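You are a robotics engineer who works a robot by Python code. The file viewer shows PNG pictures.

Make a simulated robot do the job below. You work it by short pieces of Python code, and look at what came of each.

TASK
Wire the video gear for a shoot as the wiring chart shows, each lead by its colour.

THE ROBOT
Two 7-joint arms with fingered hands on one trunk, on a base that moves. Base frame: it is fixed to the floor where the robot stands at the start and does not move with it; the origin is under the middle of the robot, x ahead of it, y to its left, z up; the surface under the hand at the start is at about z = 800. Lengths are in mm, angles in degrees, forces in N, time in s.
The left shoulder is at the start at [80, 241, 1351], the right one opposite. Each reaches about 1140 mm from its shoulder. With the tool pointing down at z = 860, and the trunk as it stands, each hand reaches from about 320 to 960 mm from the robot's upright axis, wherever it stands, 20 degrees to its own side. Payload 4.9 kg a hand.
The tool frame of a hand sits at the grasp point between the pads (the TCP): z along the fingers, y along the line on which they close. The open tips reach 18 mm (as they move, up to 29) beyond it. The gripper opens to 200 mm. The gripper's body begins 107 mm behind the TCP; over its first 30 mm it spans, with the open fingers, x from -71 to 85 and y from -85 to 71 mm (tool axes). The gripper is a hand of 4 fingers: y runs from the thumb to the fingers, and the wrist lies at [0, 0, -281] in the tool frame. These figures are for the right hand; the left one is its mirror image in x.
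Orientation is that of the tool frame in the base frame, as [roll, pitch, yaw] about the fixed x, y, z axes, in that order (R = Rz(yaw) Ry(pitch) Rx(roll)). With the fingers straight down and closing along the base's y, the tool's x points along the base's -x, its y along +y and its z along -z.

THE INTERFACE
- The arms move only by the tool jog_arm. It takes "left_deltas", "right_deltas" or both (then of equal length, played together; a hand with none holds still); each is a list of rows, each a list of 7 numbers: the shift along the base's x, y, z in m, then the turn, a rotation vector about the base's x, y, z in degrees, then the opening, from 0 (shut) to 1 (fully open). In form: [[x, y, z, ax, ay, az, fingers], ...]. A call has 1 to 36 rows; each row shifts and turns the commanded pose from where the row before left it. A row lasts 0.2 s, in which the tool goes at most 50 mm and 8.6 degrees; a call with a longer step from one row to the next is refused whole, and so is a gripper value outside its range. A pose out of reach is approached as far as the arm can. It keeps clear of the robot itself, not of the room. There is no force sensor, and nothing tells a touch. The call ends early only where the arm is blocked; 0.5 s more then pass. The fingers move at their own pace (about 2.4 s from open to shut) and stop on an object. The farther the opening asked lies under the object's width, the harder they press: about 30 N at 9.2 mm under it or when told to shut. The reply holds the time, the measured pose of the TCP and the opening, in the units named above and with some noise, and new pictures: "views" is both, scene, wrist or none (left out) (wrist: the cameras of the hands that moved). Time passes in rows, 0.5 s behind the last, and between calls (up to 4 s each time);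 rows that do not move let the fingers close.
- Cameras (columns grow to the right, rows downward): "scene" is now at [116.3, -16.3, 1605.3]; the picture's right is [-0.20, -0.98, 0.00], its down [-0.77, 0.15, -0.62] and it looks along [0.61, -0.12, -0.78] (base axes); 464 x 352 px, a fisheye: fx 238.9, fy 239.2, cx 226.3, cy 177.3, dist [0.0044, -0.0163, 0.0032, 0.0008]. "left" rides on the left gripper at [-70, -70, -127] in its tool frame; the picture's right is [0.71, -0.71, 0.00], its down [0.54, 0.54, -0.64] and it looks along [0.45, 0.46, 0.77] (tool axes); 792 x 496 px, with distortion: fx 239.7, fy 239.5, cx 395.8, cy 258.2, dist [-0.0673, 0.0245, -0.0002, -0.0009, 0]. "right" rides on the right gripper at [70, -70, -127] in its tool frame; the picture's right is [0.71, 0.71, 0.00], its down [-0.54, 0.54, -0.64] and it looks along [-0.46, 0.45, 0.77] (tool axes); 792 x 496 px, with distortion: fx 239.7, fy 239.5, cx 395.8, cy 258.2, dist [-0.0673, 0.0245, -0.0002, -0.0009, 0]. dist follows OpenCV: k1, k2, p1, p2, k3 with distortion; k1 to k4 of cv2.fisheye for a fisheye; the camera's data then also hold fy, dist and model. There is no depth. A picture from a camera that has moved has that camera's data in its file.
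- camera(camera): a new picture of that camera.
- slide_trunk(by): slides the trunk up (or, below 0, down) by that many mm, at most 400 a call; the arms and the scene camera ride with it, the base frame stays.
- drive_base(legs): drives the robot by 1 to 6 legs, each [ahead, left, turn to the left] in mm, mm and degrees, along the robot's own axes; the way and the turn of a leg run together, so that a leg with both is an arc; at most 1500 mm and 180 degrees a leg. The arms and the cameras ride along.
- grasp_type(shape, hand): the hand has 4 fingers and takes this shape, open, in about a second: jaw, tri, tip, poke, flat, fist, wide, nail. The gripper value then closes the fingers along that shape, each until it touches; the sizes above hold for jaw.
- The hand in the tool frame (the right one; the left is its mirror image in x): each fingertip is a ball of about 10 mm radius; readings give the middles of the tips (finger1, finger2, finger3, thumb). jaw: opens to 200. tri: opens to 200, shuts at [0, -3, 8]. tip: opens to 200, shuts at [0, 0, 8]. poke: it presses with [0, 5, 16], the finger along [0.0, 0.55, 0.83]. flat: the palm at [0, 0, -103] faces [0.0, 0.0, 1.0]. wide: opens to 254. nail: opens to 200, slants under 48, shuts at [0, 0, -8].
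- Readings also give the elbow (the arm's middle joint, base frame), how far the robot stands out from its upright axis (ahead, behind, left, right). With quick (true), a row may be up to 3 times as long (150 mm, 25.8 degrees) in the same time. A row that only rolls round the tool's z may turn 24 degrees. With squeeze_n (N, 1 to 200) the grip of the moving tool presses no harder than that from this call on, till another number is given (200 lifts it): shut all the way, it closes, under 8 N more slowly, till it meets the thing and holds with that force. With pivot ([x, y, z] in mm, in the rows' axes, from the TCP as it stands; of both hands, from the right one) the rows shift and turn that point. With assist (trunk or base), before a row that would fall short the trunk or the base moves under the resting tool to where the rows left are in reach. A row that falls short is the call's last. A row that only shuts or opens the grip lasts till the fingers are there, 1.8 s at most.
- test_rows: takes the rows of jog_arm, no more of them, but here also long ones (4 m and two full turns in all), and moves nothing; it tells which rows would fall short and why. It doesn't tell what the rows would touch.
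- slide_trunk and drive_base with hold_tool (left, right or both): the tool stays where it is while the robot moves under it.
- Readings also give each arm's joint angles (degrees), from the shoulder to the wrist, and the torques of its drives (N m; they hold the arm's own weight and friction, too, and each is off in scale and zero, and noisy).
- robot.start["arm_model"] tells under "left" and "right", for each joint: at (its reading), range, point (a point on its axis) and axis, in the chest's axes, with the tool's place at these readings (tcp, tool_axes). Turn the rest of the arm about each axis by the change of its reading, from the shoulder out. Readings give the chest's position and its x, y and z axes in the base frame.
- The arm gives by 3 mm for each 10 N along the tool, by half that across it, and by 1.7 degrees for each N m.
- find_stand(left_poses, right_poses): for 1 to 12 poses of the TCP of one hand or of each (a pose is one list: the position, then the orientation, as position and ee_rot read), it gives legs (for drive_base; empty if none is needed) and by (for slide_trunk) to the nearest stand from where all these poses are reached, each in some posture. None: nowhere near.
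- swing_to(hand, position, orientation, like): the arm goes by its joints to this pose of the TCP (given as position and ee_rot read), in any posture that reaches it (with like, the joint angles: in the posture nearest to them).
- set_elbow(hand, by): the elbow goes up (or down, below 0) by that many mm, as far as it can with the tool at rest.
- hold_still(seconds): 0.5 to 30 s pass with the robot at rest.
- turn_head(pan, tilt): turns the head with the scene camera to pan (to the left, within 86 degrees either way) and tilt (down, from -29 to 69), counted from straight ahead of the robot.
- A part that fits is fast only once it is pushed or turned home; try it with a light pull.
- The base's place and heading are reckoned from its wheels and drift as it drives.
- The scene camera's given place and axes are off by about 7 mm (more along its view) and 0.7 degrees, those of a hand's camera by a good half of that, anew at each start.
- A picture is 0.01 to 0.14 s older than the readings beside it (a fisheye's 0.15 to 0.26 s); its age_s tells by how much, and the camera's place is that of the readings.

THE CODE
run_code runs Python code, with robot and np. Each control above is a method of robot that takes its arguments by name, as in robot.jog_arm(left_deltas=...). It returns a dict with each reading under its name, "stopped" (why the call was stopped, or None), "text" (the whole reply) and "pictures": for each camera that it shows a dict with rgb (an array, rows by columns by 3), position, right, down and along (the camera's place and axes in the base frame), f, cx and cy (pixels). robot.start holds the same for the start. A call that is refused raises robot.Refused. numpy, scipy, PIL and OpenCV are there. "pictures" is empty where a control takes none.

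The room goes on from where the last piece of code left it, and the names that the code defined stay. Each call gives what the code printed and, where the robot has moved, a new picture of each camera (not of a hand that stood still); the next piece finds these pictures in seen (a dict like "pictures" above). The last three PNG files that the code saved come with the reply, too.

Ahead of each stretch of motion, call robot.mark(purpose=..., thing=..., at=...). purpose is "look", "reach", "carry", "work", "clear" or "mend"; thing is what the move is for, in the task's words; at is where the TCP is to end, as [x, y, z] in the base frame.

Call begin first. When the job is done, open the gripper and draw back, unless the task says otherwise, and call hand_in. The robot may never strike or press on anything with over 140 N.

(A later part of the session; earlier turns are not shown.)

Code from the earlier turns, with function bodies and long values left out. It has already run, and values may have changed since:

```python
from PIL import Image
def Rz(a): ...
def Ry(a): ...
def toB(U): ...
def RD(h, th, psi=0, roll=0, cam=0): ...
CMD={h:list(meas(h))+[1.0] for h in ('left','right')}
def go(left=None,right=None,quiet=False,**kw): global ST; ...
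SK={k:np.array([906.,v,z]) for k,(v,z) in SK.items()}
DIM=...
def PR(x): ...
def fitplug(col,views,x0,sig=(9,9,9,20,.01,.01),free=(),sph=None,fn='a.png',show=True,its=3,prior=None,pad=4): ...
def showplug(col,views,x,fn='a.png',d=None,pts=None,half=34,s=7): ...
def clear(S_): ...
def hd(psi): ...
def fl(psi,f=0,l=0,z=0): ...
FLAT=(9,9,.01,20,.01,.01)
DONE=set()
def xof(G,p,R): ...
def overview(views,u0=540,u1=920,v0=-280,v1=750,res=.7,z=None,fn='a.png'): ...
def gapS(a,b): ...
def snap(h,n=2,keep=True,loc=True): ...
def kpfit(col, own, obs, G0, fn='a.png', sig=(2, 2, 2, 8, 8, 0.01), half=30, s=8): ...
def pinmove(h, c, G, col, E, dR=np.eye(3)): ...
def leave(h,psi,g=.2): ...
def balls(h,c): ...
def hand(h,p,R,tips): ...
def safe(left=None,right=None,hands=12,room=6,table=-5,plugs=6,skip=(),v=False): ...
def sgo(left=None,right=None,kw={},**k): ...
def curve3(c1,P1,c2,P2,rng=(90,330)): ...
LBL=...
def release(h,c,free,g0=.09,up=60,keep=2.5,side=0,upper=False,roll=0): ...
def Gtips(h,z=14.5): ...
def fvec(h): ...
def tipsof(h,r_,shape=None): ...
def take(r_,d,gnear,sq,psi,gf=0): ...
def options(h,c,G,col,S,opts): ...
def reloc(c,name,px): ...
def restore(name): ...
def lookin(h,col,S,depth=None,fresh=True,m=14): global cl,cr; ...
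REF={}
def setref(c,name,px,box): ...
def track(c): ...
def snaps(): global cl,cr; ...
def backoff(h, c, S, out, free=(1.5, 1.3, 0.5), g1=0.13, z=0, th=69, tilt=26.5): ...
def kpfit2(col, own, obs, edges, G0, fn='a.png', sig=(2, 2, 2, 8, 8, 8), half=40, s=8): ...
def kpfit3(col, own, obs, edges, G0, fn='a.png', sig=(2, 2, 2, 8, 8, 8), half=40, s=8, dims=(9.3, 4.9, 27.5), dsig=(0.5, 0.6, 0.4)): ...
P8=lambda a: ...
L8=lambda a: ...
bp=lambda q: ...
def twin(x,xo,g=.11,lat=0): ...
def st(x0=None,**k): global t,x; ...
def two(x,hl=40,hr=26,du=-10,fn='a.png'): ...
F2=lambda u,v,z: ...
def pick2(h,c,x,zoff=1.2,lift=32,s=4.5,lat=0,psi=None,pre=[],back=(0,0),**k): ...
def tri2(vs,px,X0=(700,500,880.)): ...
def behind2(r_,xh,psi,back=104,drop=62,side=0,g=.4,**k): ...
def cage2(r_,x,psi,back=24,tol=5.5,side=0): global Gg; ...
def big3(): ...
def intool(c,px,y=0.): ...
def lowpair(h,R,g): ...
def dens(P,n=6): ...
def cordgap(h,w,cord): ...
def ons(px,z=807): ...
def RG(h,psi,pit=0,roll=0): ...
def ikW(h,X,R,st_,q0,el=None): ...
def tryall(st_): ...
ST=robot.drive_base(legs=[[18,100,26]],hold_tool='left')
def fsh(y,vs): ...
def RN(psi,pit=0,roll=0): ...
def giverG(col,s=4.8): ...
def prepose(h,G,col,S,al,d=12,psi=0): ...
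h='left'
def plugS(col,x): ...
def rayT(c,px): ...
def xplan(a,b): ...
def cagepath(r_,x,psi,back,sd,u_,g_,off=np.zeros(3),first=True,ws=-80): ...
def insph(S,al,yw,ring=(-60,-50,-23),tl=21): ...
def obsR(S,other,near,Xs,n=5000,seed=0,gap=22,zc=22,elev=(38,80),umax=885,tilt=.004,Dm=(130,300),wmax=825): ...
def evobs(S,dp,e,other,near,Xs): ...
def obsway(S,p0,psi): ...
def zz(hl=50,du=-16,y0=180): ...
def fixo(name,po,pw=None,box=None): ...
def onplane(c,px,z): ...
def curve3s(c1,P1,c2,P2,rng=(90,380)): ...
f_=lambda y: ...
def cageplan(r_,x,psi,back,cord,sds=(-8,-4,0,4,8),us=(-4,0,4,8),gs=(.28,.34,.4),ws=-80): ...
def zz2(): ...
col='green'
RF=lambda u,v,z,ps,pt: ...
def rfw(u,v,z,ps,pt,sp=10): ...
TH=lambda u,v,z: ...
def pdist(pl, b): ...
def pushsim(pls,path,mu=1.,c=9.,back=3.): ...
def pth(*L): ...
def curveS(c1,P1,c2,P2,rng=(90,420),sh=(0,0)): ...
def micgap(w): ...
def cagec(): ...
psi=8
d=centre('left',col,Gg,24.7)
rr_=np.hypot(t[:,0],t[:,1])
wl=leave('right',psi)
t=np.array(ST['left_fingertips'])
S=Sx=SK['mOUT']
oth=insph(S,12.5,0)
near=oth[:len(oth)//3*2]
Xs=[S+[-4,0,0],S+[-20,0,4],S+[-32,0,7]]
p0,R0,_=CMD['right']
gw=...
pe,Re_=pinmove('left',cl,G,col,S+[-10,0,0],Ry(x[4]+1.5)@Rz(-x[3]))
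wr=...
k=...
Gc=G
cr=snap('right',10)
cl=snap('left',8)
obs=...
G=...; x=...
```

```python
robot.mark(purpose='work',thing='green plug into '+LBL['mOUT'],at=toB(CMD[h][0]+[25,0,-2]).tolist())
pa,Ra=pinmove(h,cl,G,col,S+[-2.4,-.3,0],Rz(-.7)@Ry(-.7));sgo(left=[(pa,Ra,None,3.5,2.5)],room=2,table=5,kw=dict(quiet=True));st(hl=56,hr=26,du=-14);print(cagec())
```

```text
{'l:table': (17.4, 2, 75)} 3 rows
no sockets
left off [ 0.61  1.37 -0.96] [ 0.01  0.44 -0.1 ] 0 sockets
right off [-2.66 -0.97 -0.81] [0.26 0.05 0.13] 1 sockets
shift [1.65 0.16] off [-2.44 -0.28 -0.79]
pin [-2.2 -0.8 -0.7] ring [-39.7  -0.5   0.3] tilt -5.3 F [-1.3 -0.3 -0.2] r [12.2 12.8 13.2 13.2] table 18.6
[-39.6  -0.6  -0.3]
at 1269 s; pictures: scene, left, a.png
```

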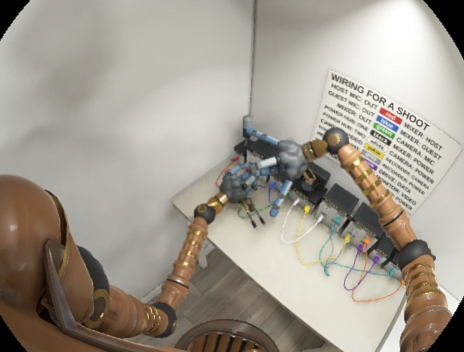

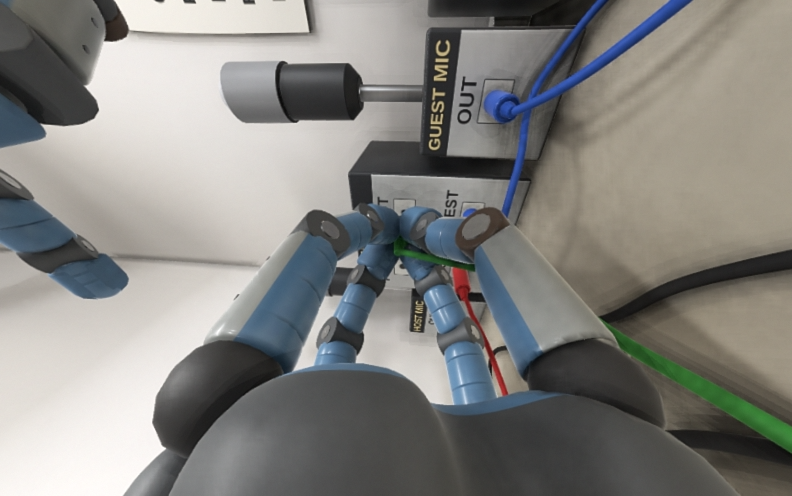

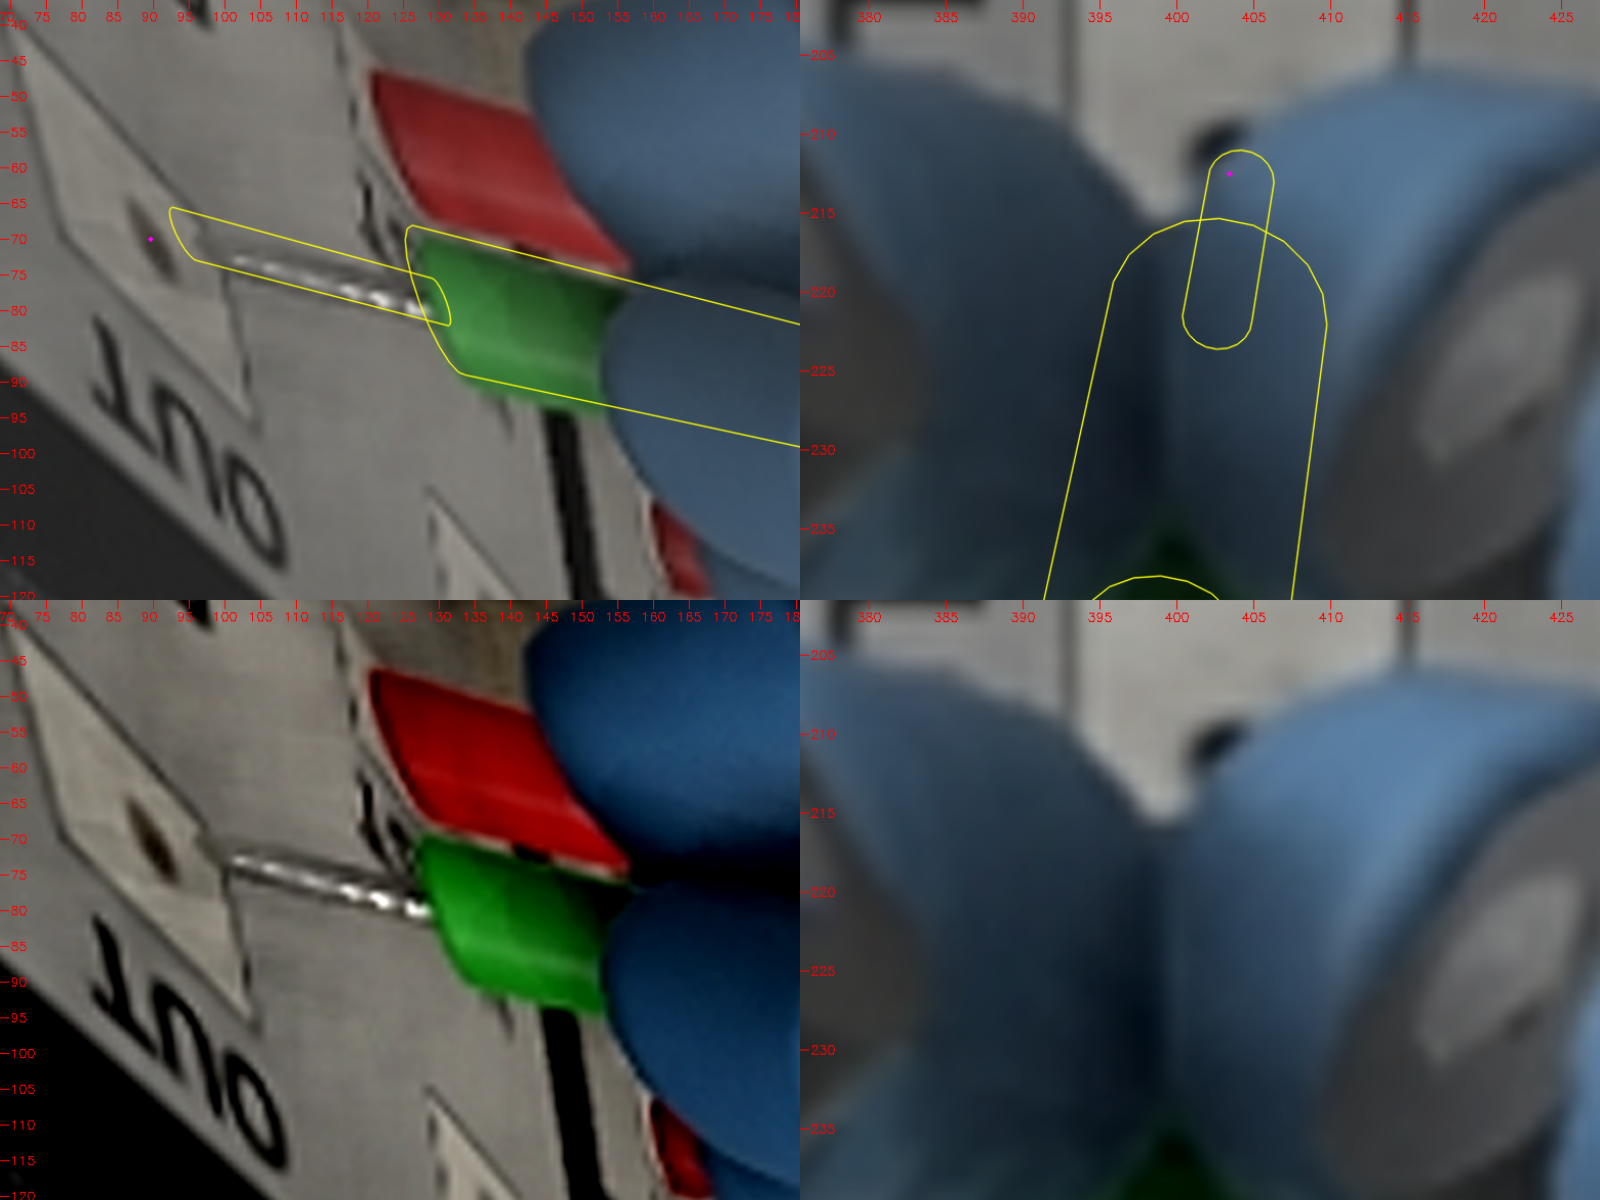

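```python
p,R,_=CMD[h];go(left=[(p+[7,0,.2],R,None,1.8)],quiet=True);st(hl=56,hr=26,du=-14);print(cagec())
```

```text
left off [ 0.08  3.17 -1.77] [-0.03  0.4   0.01] 1 sockets
right off [-2.82 -0.94 -0.7 ] [0.25 0.04 0.18] 1 sockets
shift [ 0.83 -0.16] off [-2.63 -0.3  -0.78]
pin [ 4.3  1.1 -1.3] ring [-33.2   1.2  -0. ] tilt -5.3 F [-3.9 -0.2  0.3] r [12.2 13.2 13.2 13.2] table 17.8
[-33.1   1.4  -0.7]
at 1270 s; pictures: scene, left, a.png
```

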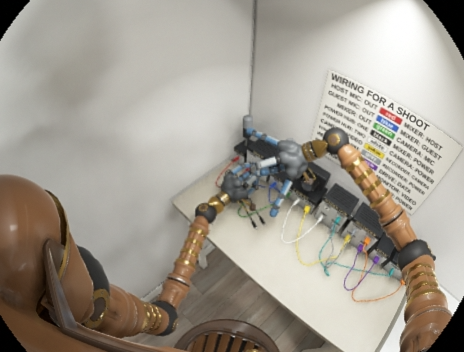

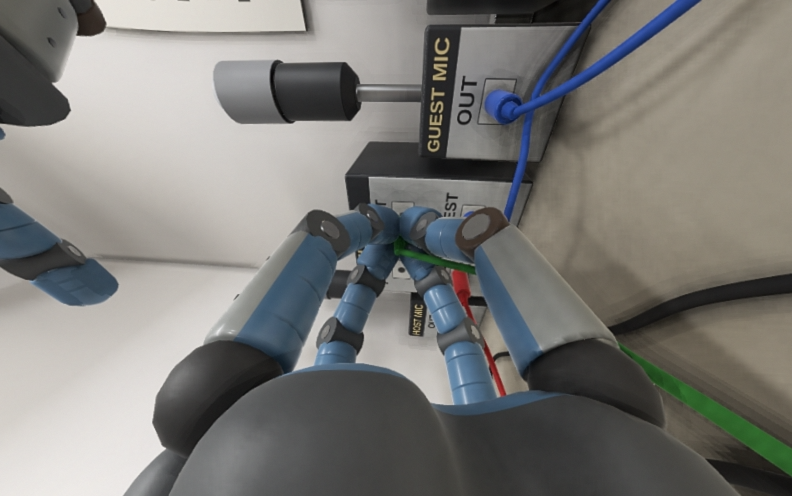

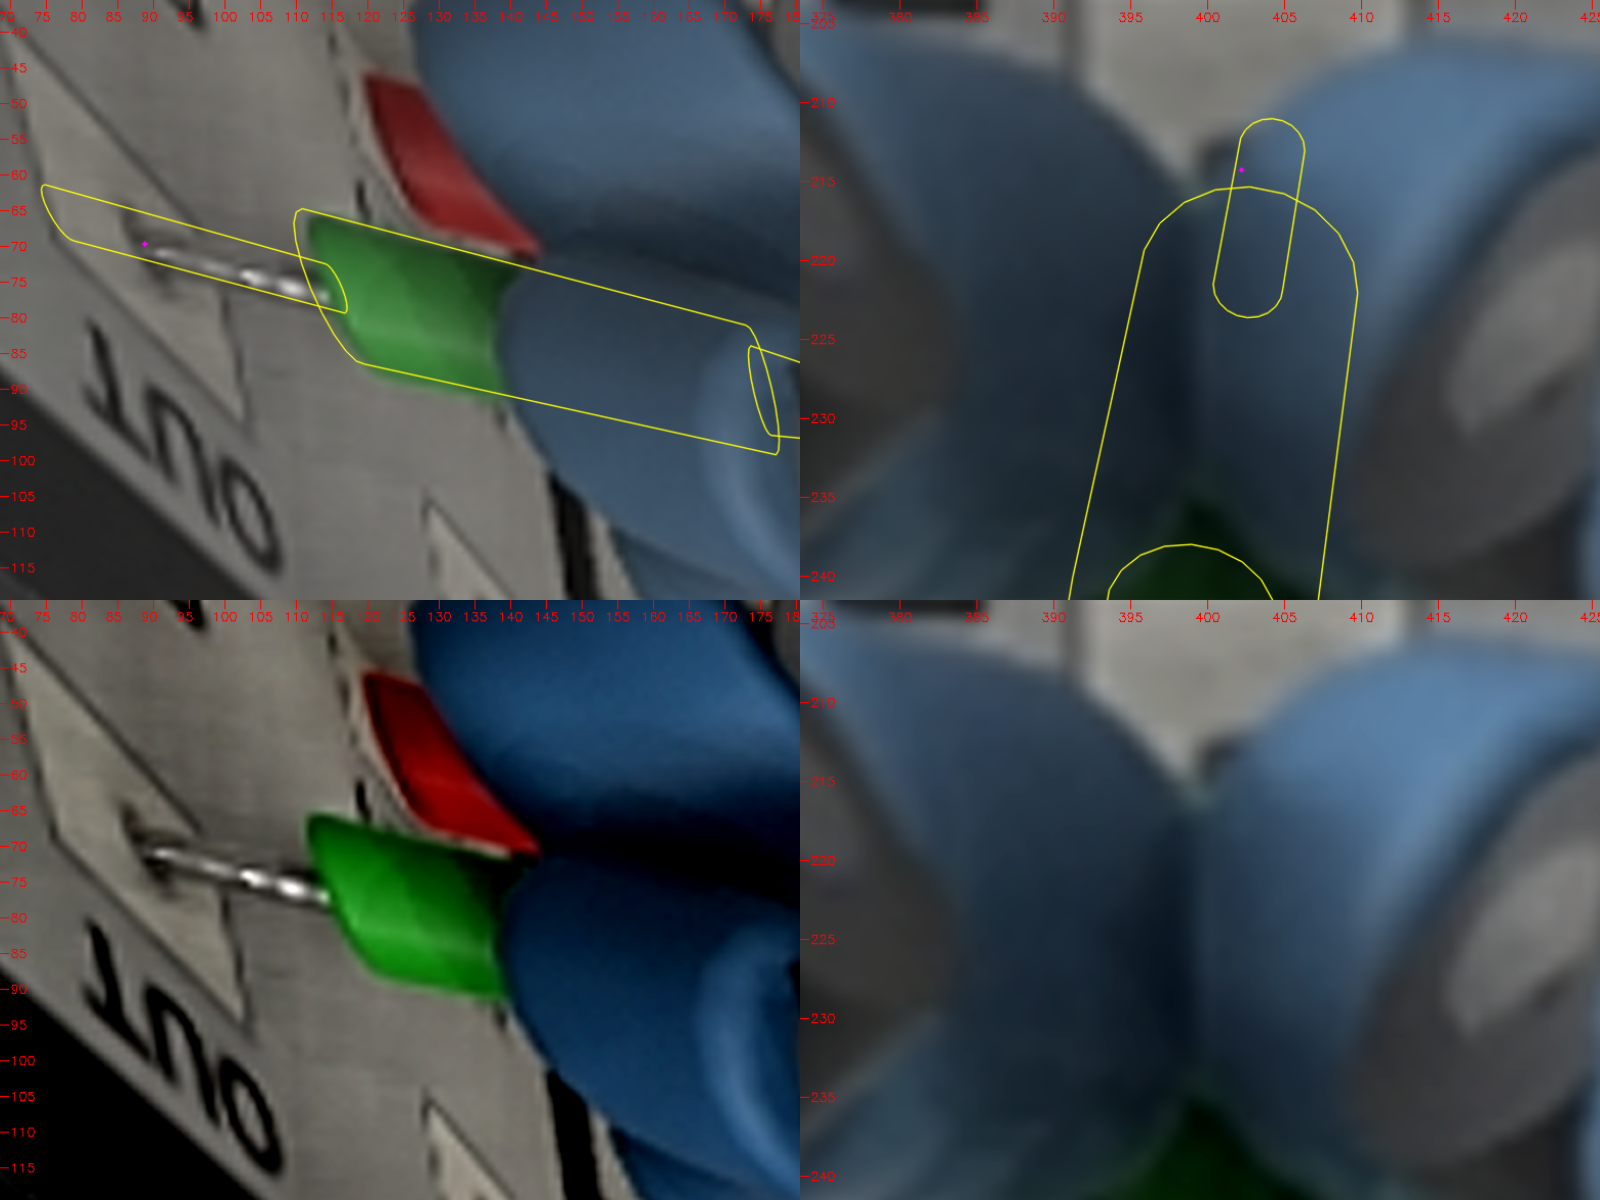

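```python
p,R,_=CMD[h];go(left=[(p+[3,-.9,.5],R,None,2),(p+[15,-1.1,.5],R,None,2.5)],quiet=True);st(np.r_[S-[14,0,0],0,0,0],hl=44,hr=34,du=-8);print(cagec())
```

```text
left off [-3.71  3.   -1.96] [-0.13  0.41  0.12] 1 sockets
right off [-3.42 -0.59 -0.94] [0.26 0.01 0.14] 1 sockets
shift [-0.53 -0.47] off [-3.25 -0.24 -0.93]
pin [15.5 -0.1 -1. ] ring [-22.8   0.1   0.4] tilt -5.3 F [-13.    0.8  -0.3] r [12.2 13.2 12.6 12.3] table 18.1
[-22.7   0.2   0. ]
at 1272 s; pictures: scene, left, a.png
```

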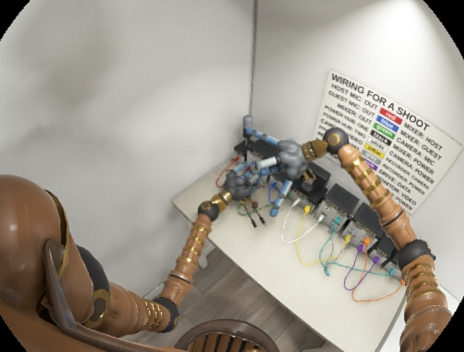

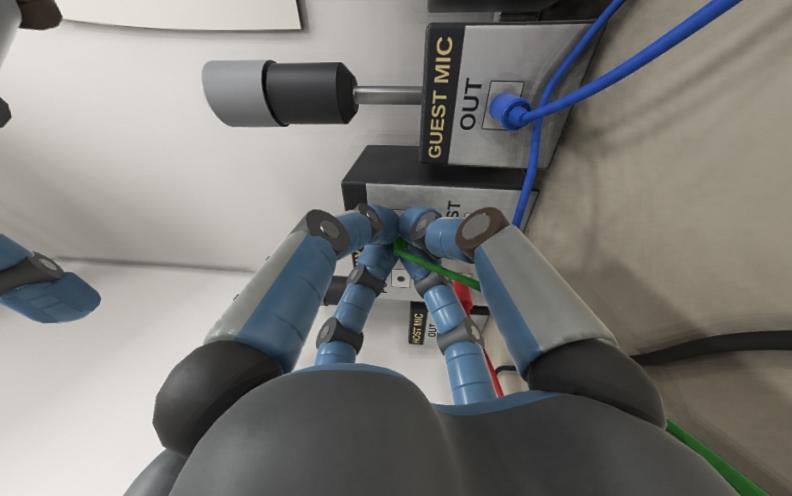

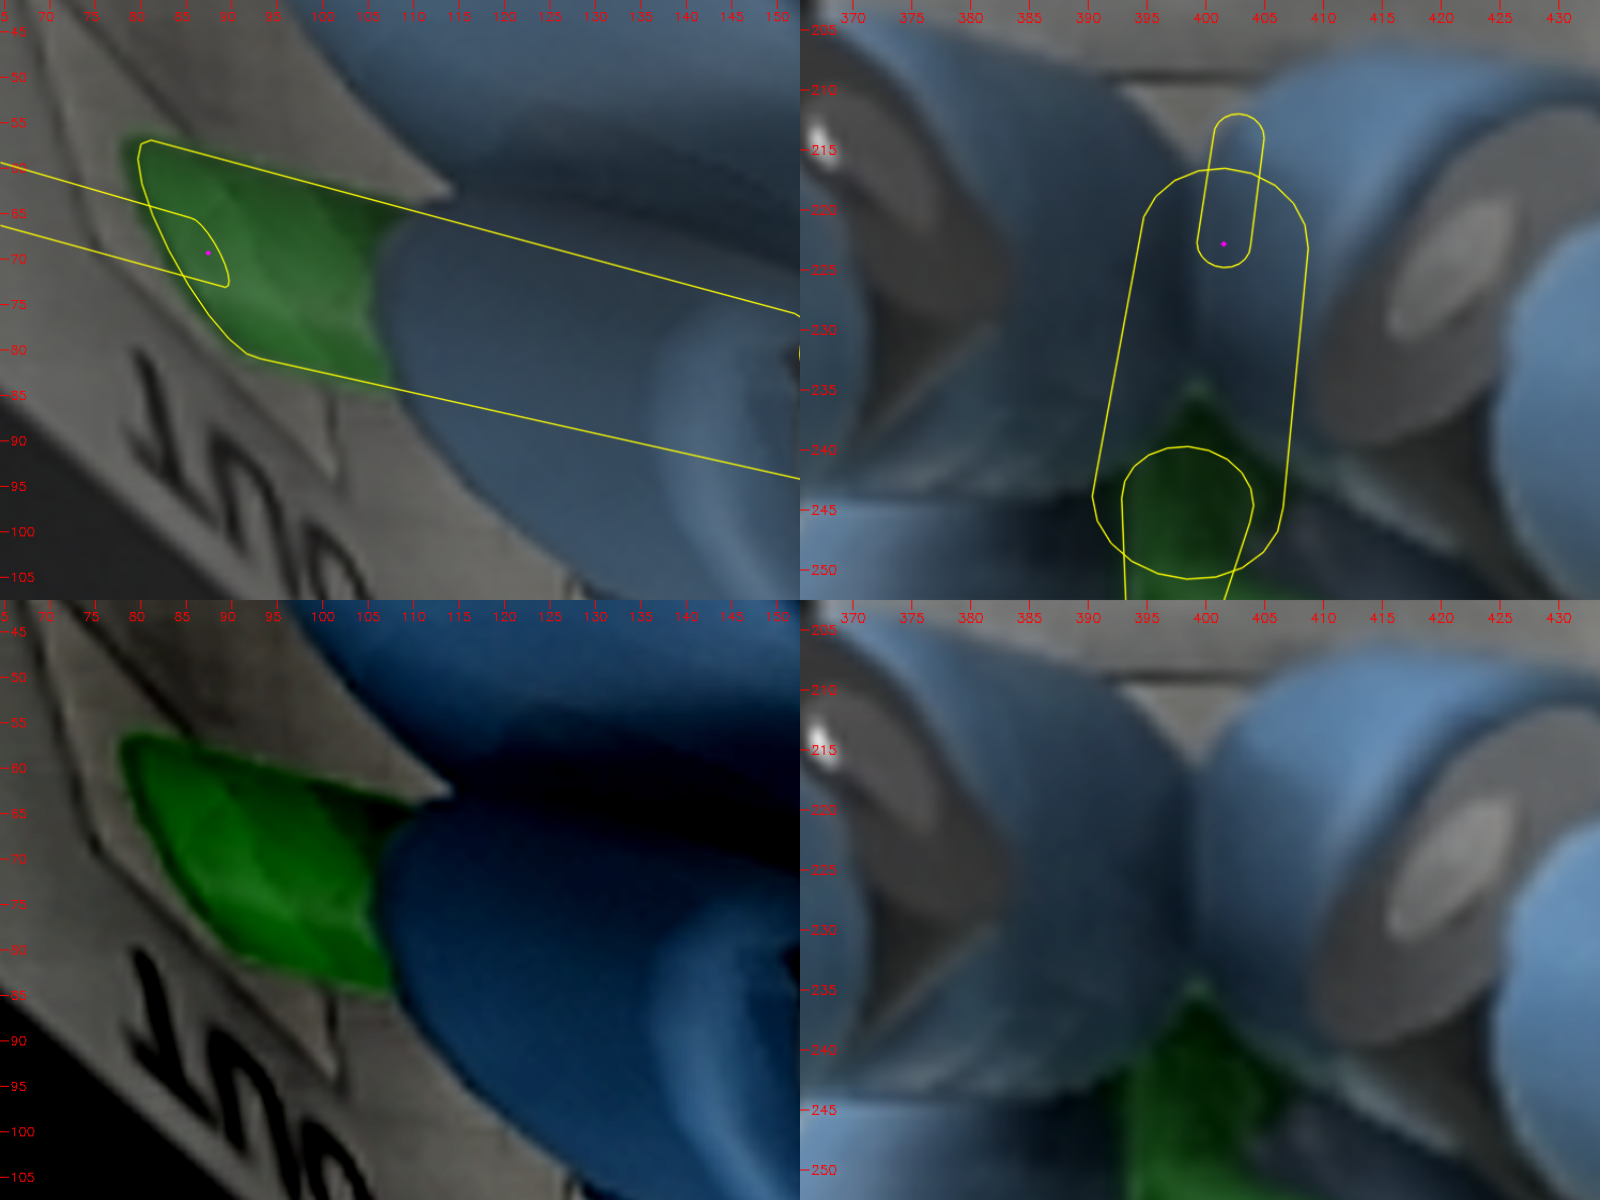

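```python
p,R,_=CMD[h];go(left=[(p+[3,0,0],R,None,2)],quiet=True);st(np.r_[S-[14,0,0],0,0,0],hl=44,hr=34,du=-8);print(cagec())
pr0=CMD['right'][0];w=release(h,cl,(.3,2.2,-1.3),g0=.085,keep=1.,upper=True)[:4];p0,R0=w[2][0],w[2][1]
w=w+[(p0+[-48,0,8],Ry(3)@R0,.33,13,6),(p0+[-85,5,50],Ry(12)@R0,.33,20,6)]
wr=[(None,None,None),(pr0+[-6,-45,40],RG('right',57,25,42),None,16),((715,370,1075),RG('right',35,12,24),.3,20)]
robot.mark(purpose='clear',thing='green plug, seated',at=toB(w[-1][0]).tolist())
sgo(left=w,right=wr,table=-5,room=-2,plugs=-3,hands=6,kw=dict(squeeze_n=200),v=True);DONE.add('mOUT');EXCL=set();REF.clear();cl=snap('left',3);cr=snap('right',3);cs=snap('scene')
Image.fromarray(cl['rgb']).resize((1584,992),Image.BICUBIC).save('b.png');Image.fromarray(cr['rgb']).resize((1584,992),Image.BICUBIC).save('c.png')
```

```text
left off [-5.76  3.69 -2.14] [-0.2  0.3  0.2] 1 sockets
no sockets
right off [-2.81  0.94 -0.02] [ 0.17 -0.03  0.09] 0 sockets
shift [-2.59 -1.7 ] off [-3.74  0.4  -0.63]
pin [16.5  0.6 -1.1] ring [-21.8   0.8   0.2] tilt -5.4 F [-19.6  -0.4  -0. ] r [12.2 13.2 12.6 12.3] table 17.4
[-21.8   0.9  -0.2]
{'l:table': (17.2, 0, 75), 'l:mixer': (8.5, 1, 36), 'l:plugs': (16.8, 3, 41)} 11 rows
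left [  3.  -6.  -2.  88.  60. -41. -55.   0.] [  5.   3.   4. 112. 101. -29. -11.   0.]
right [ 30.  55. -72.  92.  66. -97. -87.   0.] [ 35.  56. -68. 121.  93. -71. -27.   0.]
left pos [790.04 553.01 944.3 ] err [ 0.89  1.33 -0.65] rot [0.07 0.27 0.12] gap 65.5 q [  6.5  -6.8   2.5 113.2  59.4 -41.1 -10.9] el [169.34 326.74 900.6 ]
right pos [ 712.49  369.66 1073.9 ] err [-2.51 -0.34 -1.1 ] rot [ 0.45 -0.3   0.04] gap 59.7 q [ 35.7  68.4 -78.9 122.3  72.8 -83.5 -21. ] el [ 805.08 -142.95 1190.7 ]
left off [ 0.94  1.65 -1.36] [0.07 0.28 0.13] 1 sockets
no sockets
right off [-3.01 -0.65 -1.43] [ 0.42 -0.33  0.02] 0 sockets
at 1276 s; pictures: scene, right, left, a.png, b.png, c.png
```

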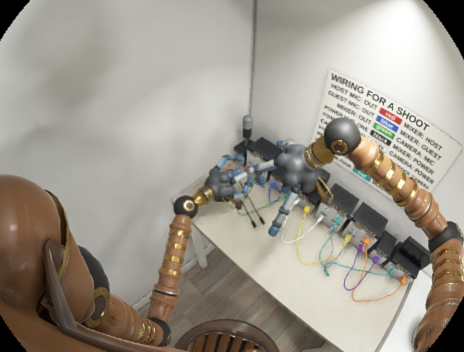

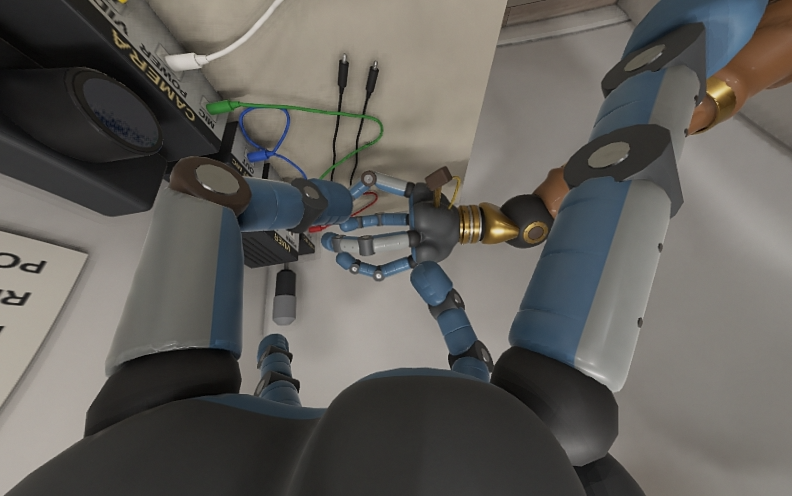

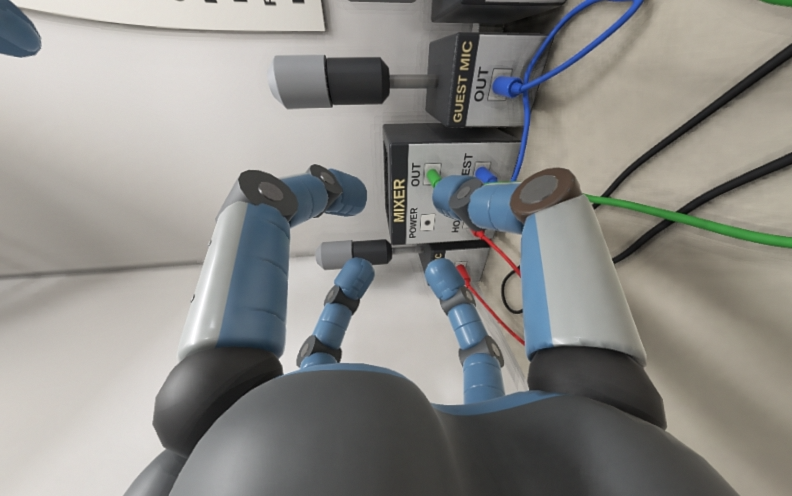

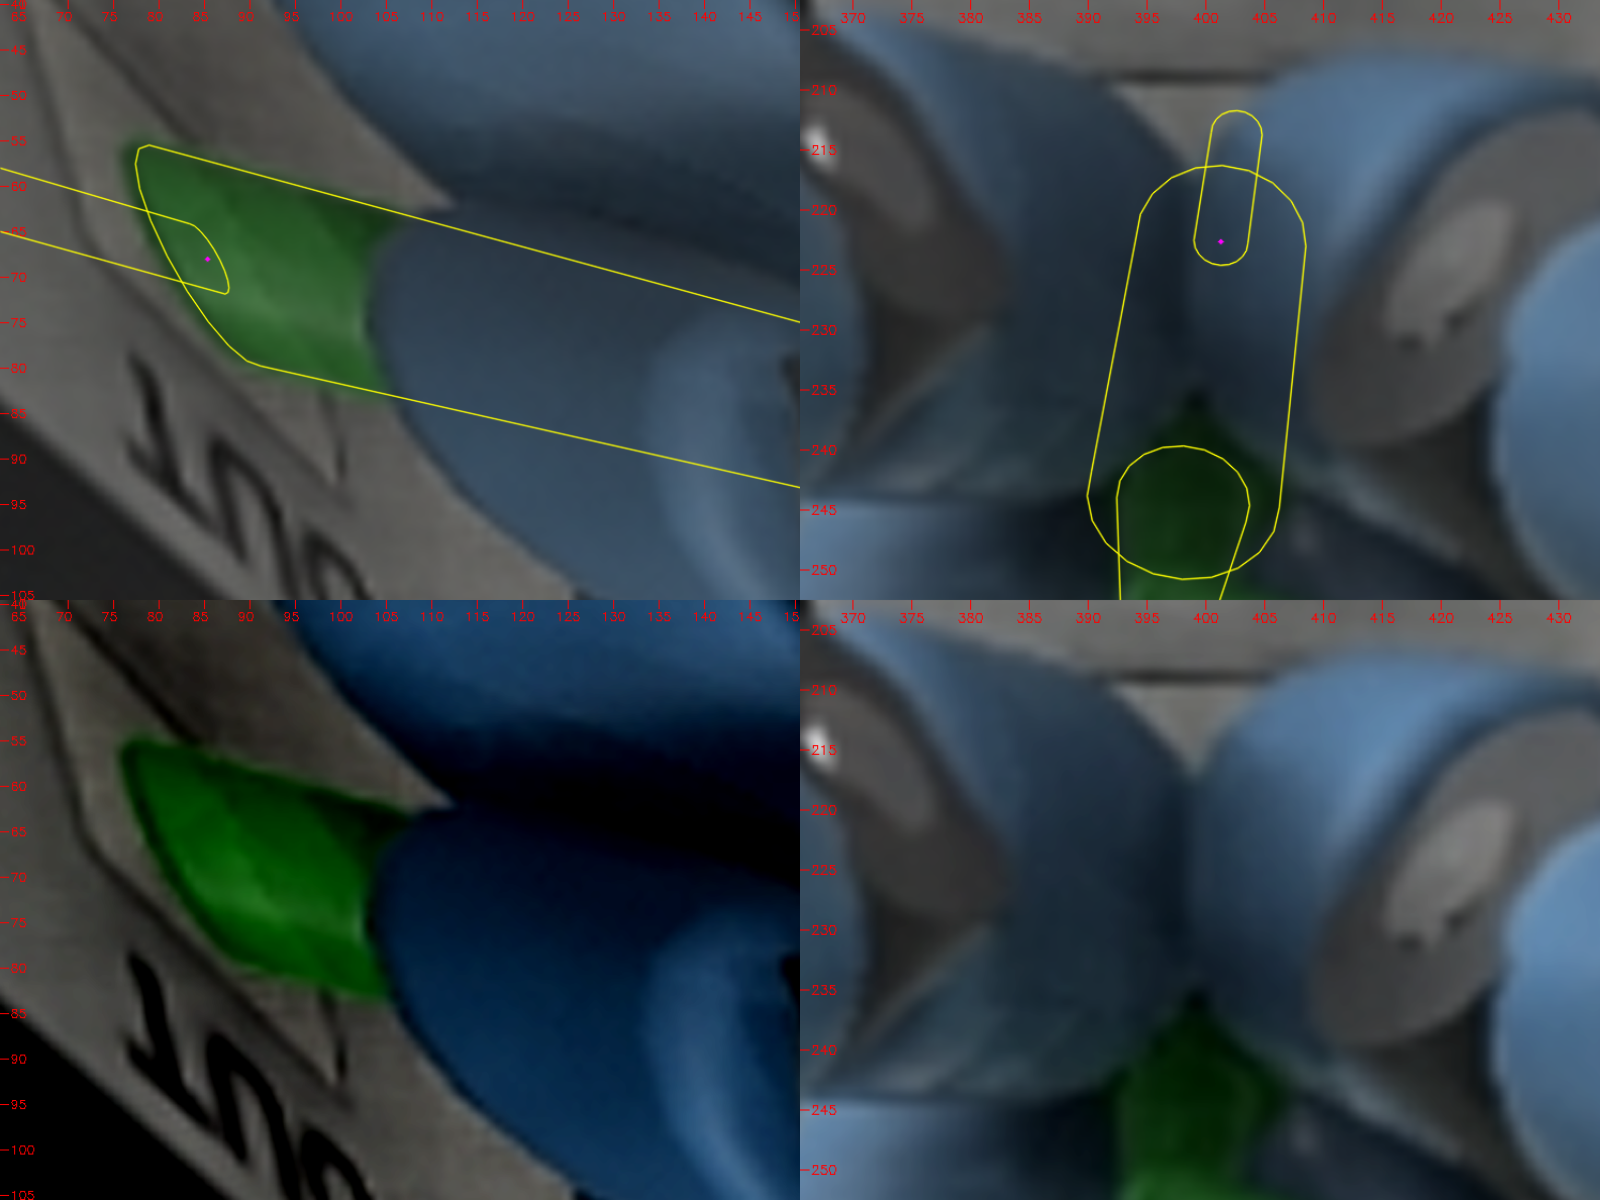

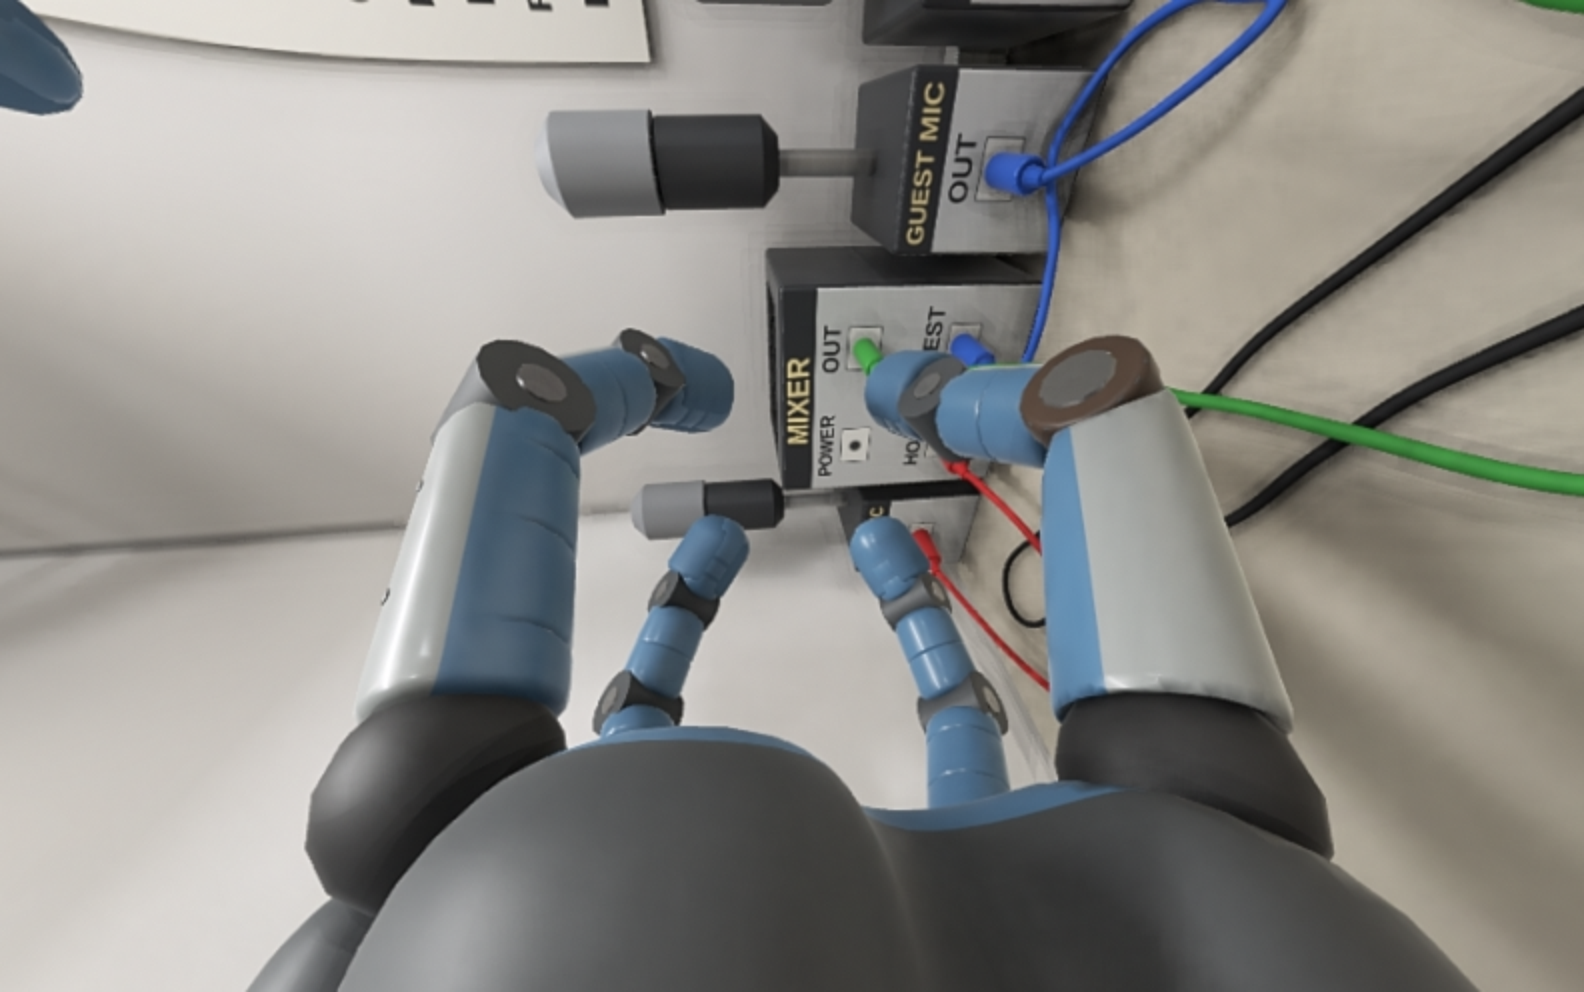

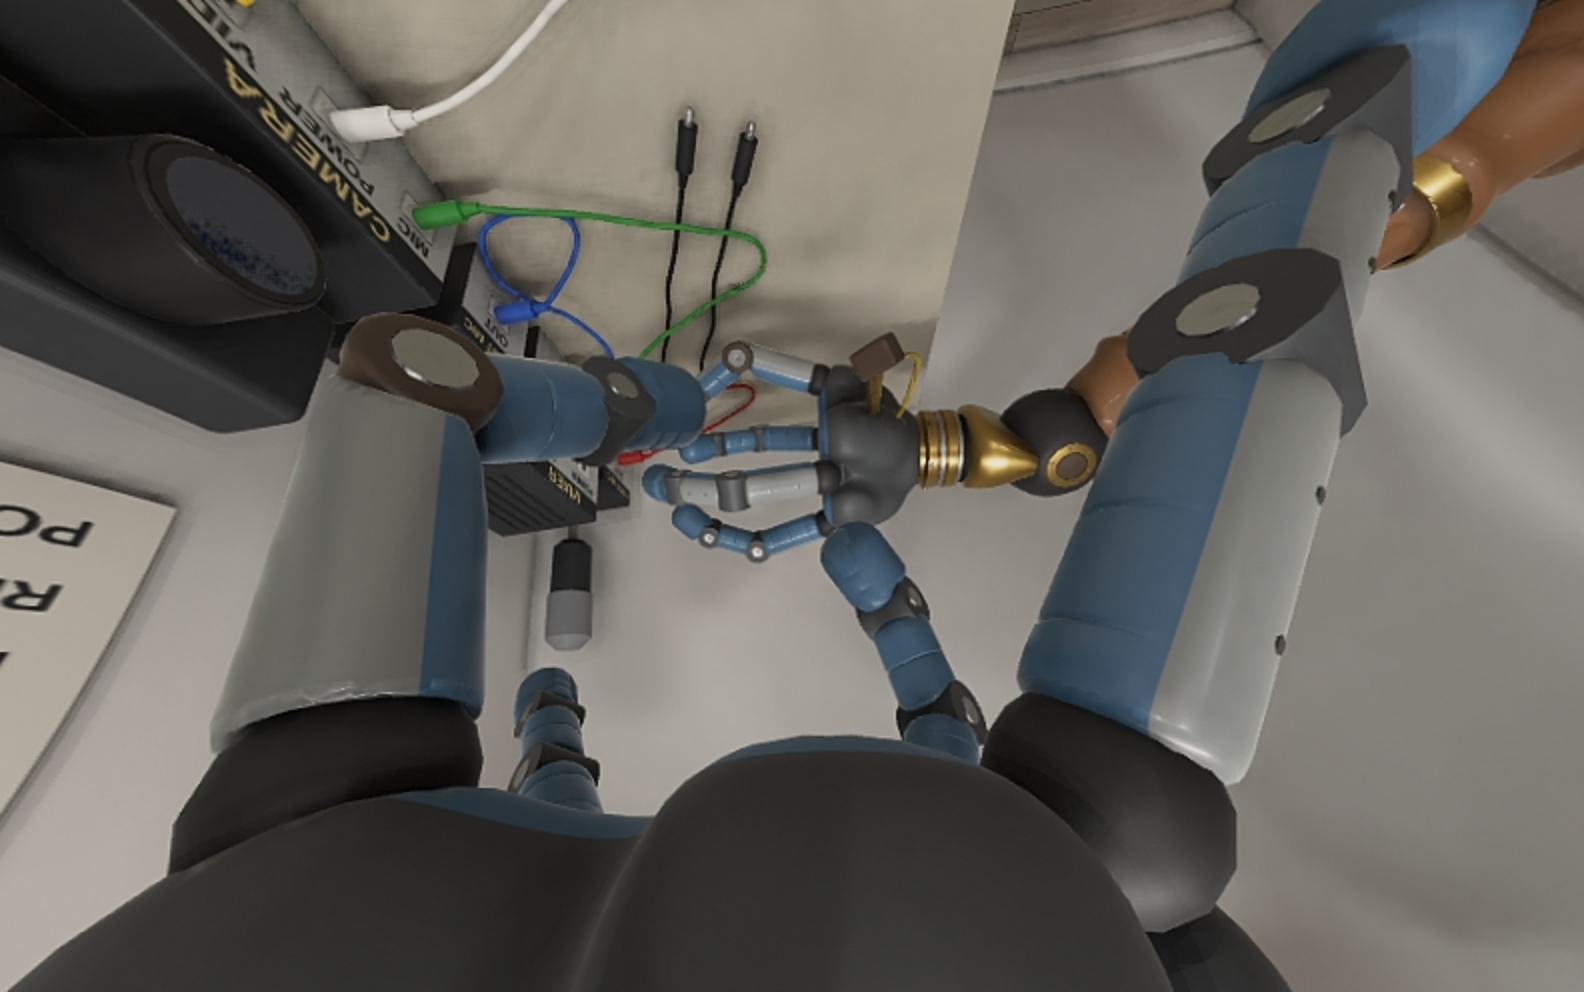

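```python
col='black';cr=snap('right',8);cl=snap('left',4)
xi=fitplug(col,[cr],[*onplane(cr,(343,75),807.2),807.2,-113,0,0],sig=FLAT,show=False);xo=fitplug(col,[cr],[*onplane(cr,(372,81),807.2),807.2,-113,0,0],sig=FLAT,show=False);print(xi,xo,(xo[:3]-xi[:3])@PR(xi),DIM['dc'])
Image.fromarray(np.hstack([showplug(col,[cr],xi,None),showplug(col,[cr],xo,None)])).save('a.png')
print('green1',[onplane(cr,px,z_).round().tolist() for px,z_ in (((270,106),828),((300,110),818),((340,114),808),((366,117),807),((381,125),804),((380,138),805))])
Y=curve3(cr,[(368,145),(355,152),(343,160),(333,168),(323,177)],cl,[(792,242),(740,233),(680,219),(620,203),(585,197),(520,185),(480,183),(445,182)],rng=(250,520));print(Y.round())
print('black in',[onplane(cr,px,803.5).round().tolist() for px in ((341,95),(337,130),(334,160),(332,180))],'out',[onplane(cr,px,803.5).round().tolist() for px in ((367,100),(360,130),(356,160),(351,184))])
overview([cr],u0=600,u1=920,v0=250,v1=620,res=.35,fn='b.png');
```

```text
no sockets
right off [-3.01 -0.65 -1.43] [ 0.42 -0.33  0.02] 0 sockets
left off [ 0.94  1.65 -1.37] [0.07 0.28 0.13] 1 sockets
[ 740.89  398.84  807.2  -112.18    0.     -0.  ] [ 706.06  411.77  807.2  -114.28   -0.      0.  ] [  1.17 -37.14  -0.  ] {'L': 27.7, 'W': 11, 'H': 11, 'tl': 8.8, 'tw': 4.8, 'th': 4.8, 'box': 0}
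green1 [[840.0, 408.0], [809.0, 427.0], [760.0, 450.0], [724.0, 463.0], [704.0, 483.0], [709.0, 506.0]]
[[731. 512. 809.   0.]
 [754. 515. 816.   1.]
 [776. 518. 826.   0.]
 [795. 522. 836.   0.]
 [813. 525. 849.   1.]]
black in [[751.0, 426.0], [773.0, 478.0], [797.0, 535.0], [817.0, 583.0]] out [[717.0, 440.0], [738.0, 485.0], [759.0, 544.0], [784.0, 603.0]]
at 1276 s; pictures: a.png, b.png
```

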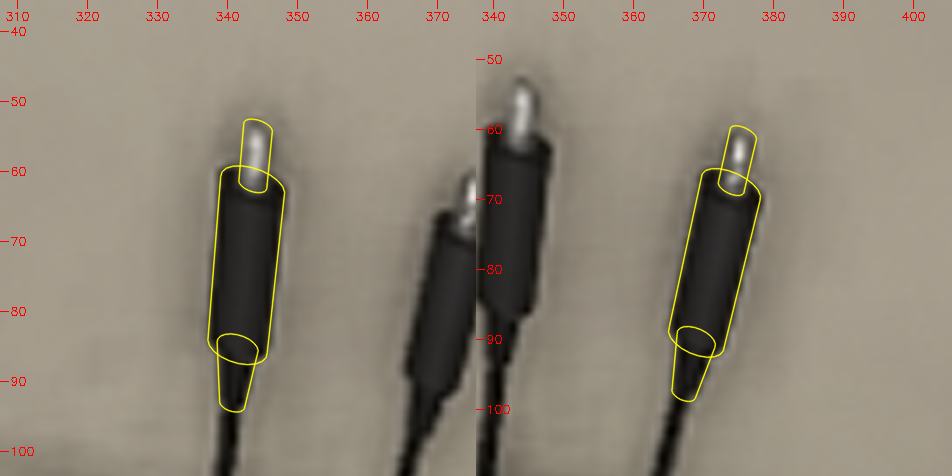

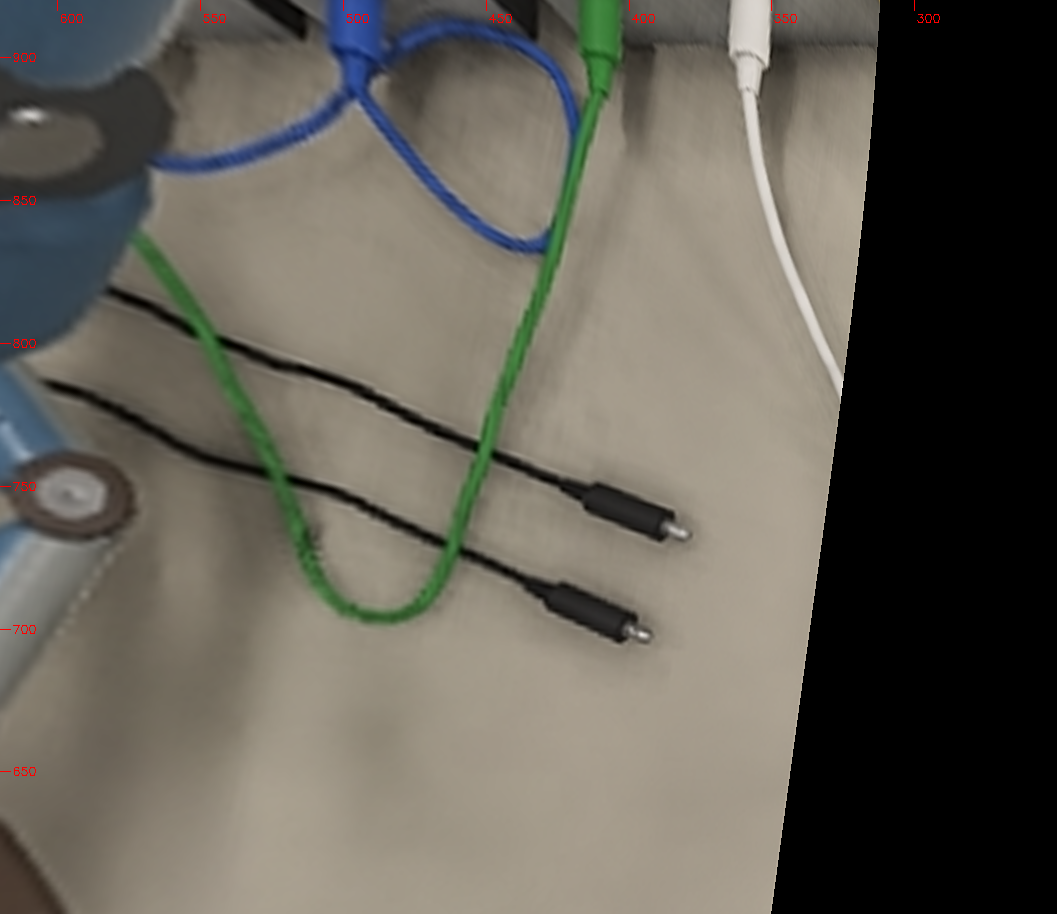

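```python
Rn=RN(-112,2,-5);tt=tipsof('right',55.5)[1];TH=lambda u,v,z:np.array([u,v,z])-Rn@tt
a=xo[:3]+fl(xo[3],1,18,0);a[2]=812.7;b=a+33*hd(162);o_=np.array([3.,-1,0])
GRN=dens(np.array([[867,392,840],[840,408,828],[809,427,818],[760,450,808],[724,463,807],[704,483,804],[709,506,805],[731,512,809],[754,515,816],[776,518,826],[795,522,836],[813,525,849],[867,548,894]],float));GRN=np.c_[GRN,np.full(len(GRN),2.)]
for q_ in (a,b):
    A_=hand('right',TH(*q_),Rn,tipsof('right',55.5));print(q_.round(),A_[[0,18,36,54],:3].round().tolist(),gapS(A_,plugS(col,xo)),gapS(A_,plugS(col,xi)),gapS(A_,GRN))
wl=[((700,590,985),RD('left',76,5,0,90),.3,24,5),((540,620,985),RD('left',77,6,0,90),.3,28,5)]
wr=[((700,350,1060),RG('right',5,4,6),.4,20,8.4),((685,370,1000),RN(-50),.46,20,8.4),(TH(*(a+[0,-8,75]))+o_,RN(-104,2,-4),.46,20,8.4),(TH(*(a+[0,0,32]))+o_,Rn,.46,15)]
robot.mark(purpose='reach',thing='outer black plug, to slide it aside',at=toB(TH(*a)).tolist())
sgo(left=wl,right=wr,v=True);cr=snap('right',4)
xo=fitplug(col,[cr],xo,sig=FLAT,show=False);xi=fitplug(col,[cr],xi,sig=FLAT,show=False);print(xo,xi,balls('right',cr).round(1),a)
Image.fromarray(np.hstack([showplug(col,[cr],xi,None),showplug(col,[cr],xo,None)])).save('a.png');Image.fromarray(cr['rgb']).resize((1584,992),Image.BICUBIC).save('b.png')
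```

```text
[722. 403. 813.] [[727.0, 559.0, 832.0], [722.0, 403.0, 813.0], [618.0, 290.0, 842.0], [620.0, 445.0, 822.0]] (np.float64(3.3), 18, 3) (np.float64(2.4), 20, 4) (np.float64(39.4), 0, 44)
[691. 414. 813.] [[696.0, 569.0, 832.0], [691.0, 414.0, 813.0], [587.0, 300.0, 842.0], [588.0, 455.0, 822.0]] (np.float64(-0.8), 19, 4) (np.float64(26.9), 23, 4) (np.float64(47.1), 20, 24)
{} 22 rows
left [  7. -20.   2. 116.  47. -73. -14.   0.] [ 44.  -8.   8. 135.  67. -43.   4.   0.]
right [  13.   68.  -97.   93.   69. -108.  -14.    0.] [ 33.  70. -75. 121.  74. -83. 129.   0.]
left pos [540.5  619.85 984.4 ] err [ 0.5  -0.15 -0.6 ] rot [-0.15 -0.04  0.21] gap 60.0 q [ 16.2 -23.1  22.4 135.   69.6 -62.5  -9.9] el [ 66.34 250.76 922.  ]
right pos [672.66 425.89 857.1 ] err [-1.94  2.57 -0.4 ] rot [-0.48 -0.13  0.21] gap 91.6 q [ 13.3  61.1 -88.1  93.4  66.3 -92.4 126.2] el [ 762.04   16.59 1133.6 ]
no sockets
right off [-2.19  1.68 -1.13] [-0.49 -0.12  0.23] 0 sockets
[ 706.51  419.2   807.2  -110.72    0.      0.  ] [ 740.41  404.54  807.2  -110.81    0.     -0.  ] [[728.  560.9 863.4]
 [723.1 404.4 844.3]
 [619.9 289.9 875.5]
 [620.9 445.7 852.5]] [722.05 403.46 812.7 ]
at 1281 s; pictures: scene, right, left, a.png, b.png
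```

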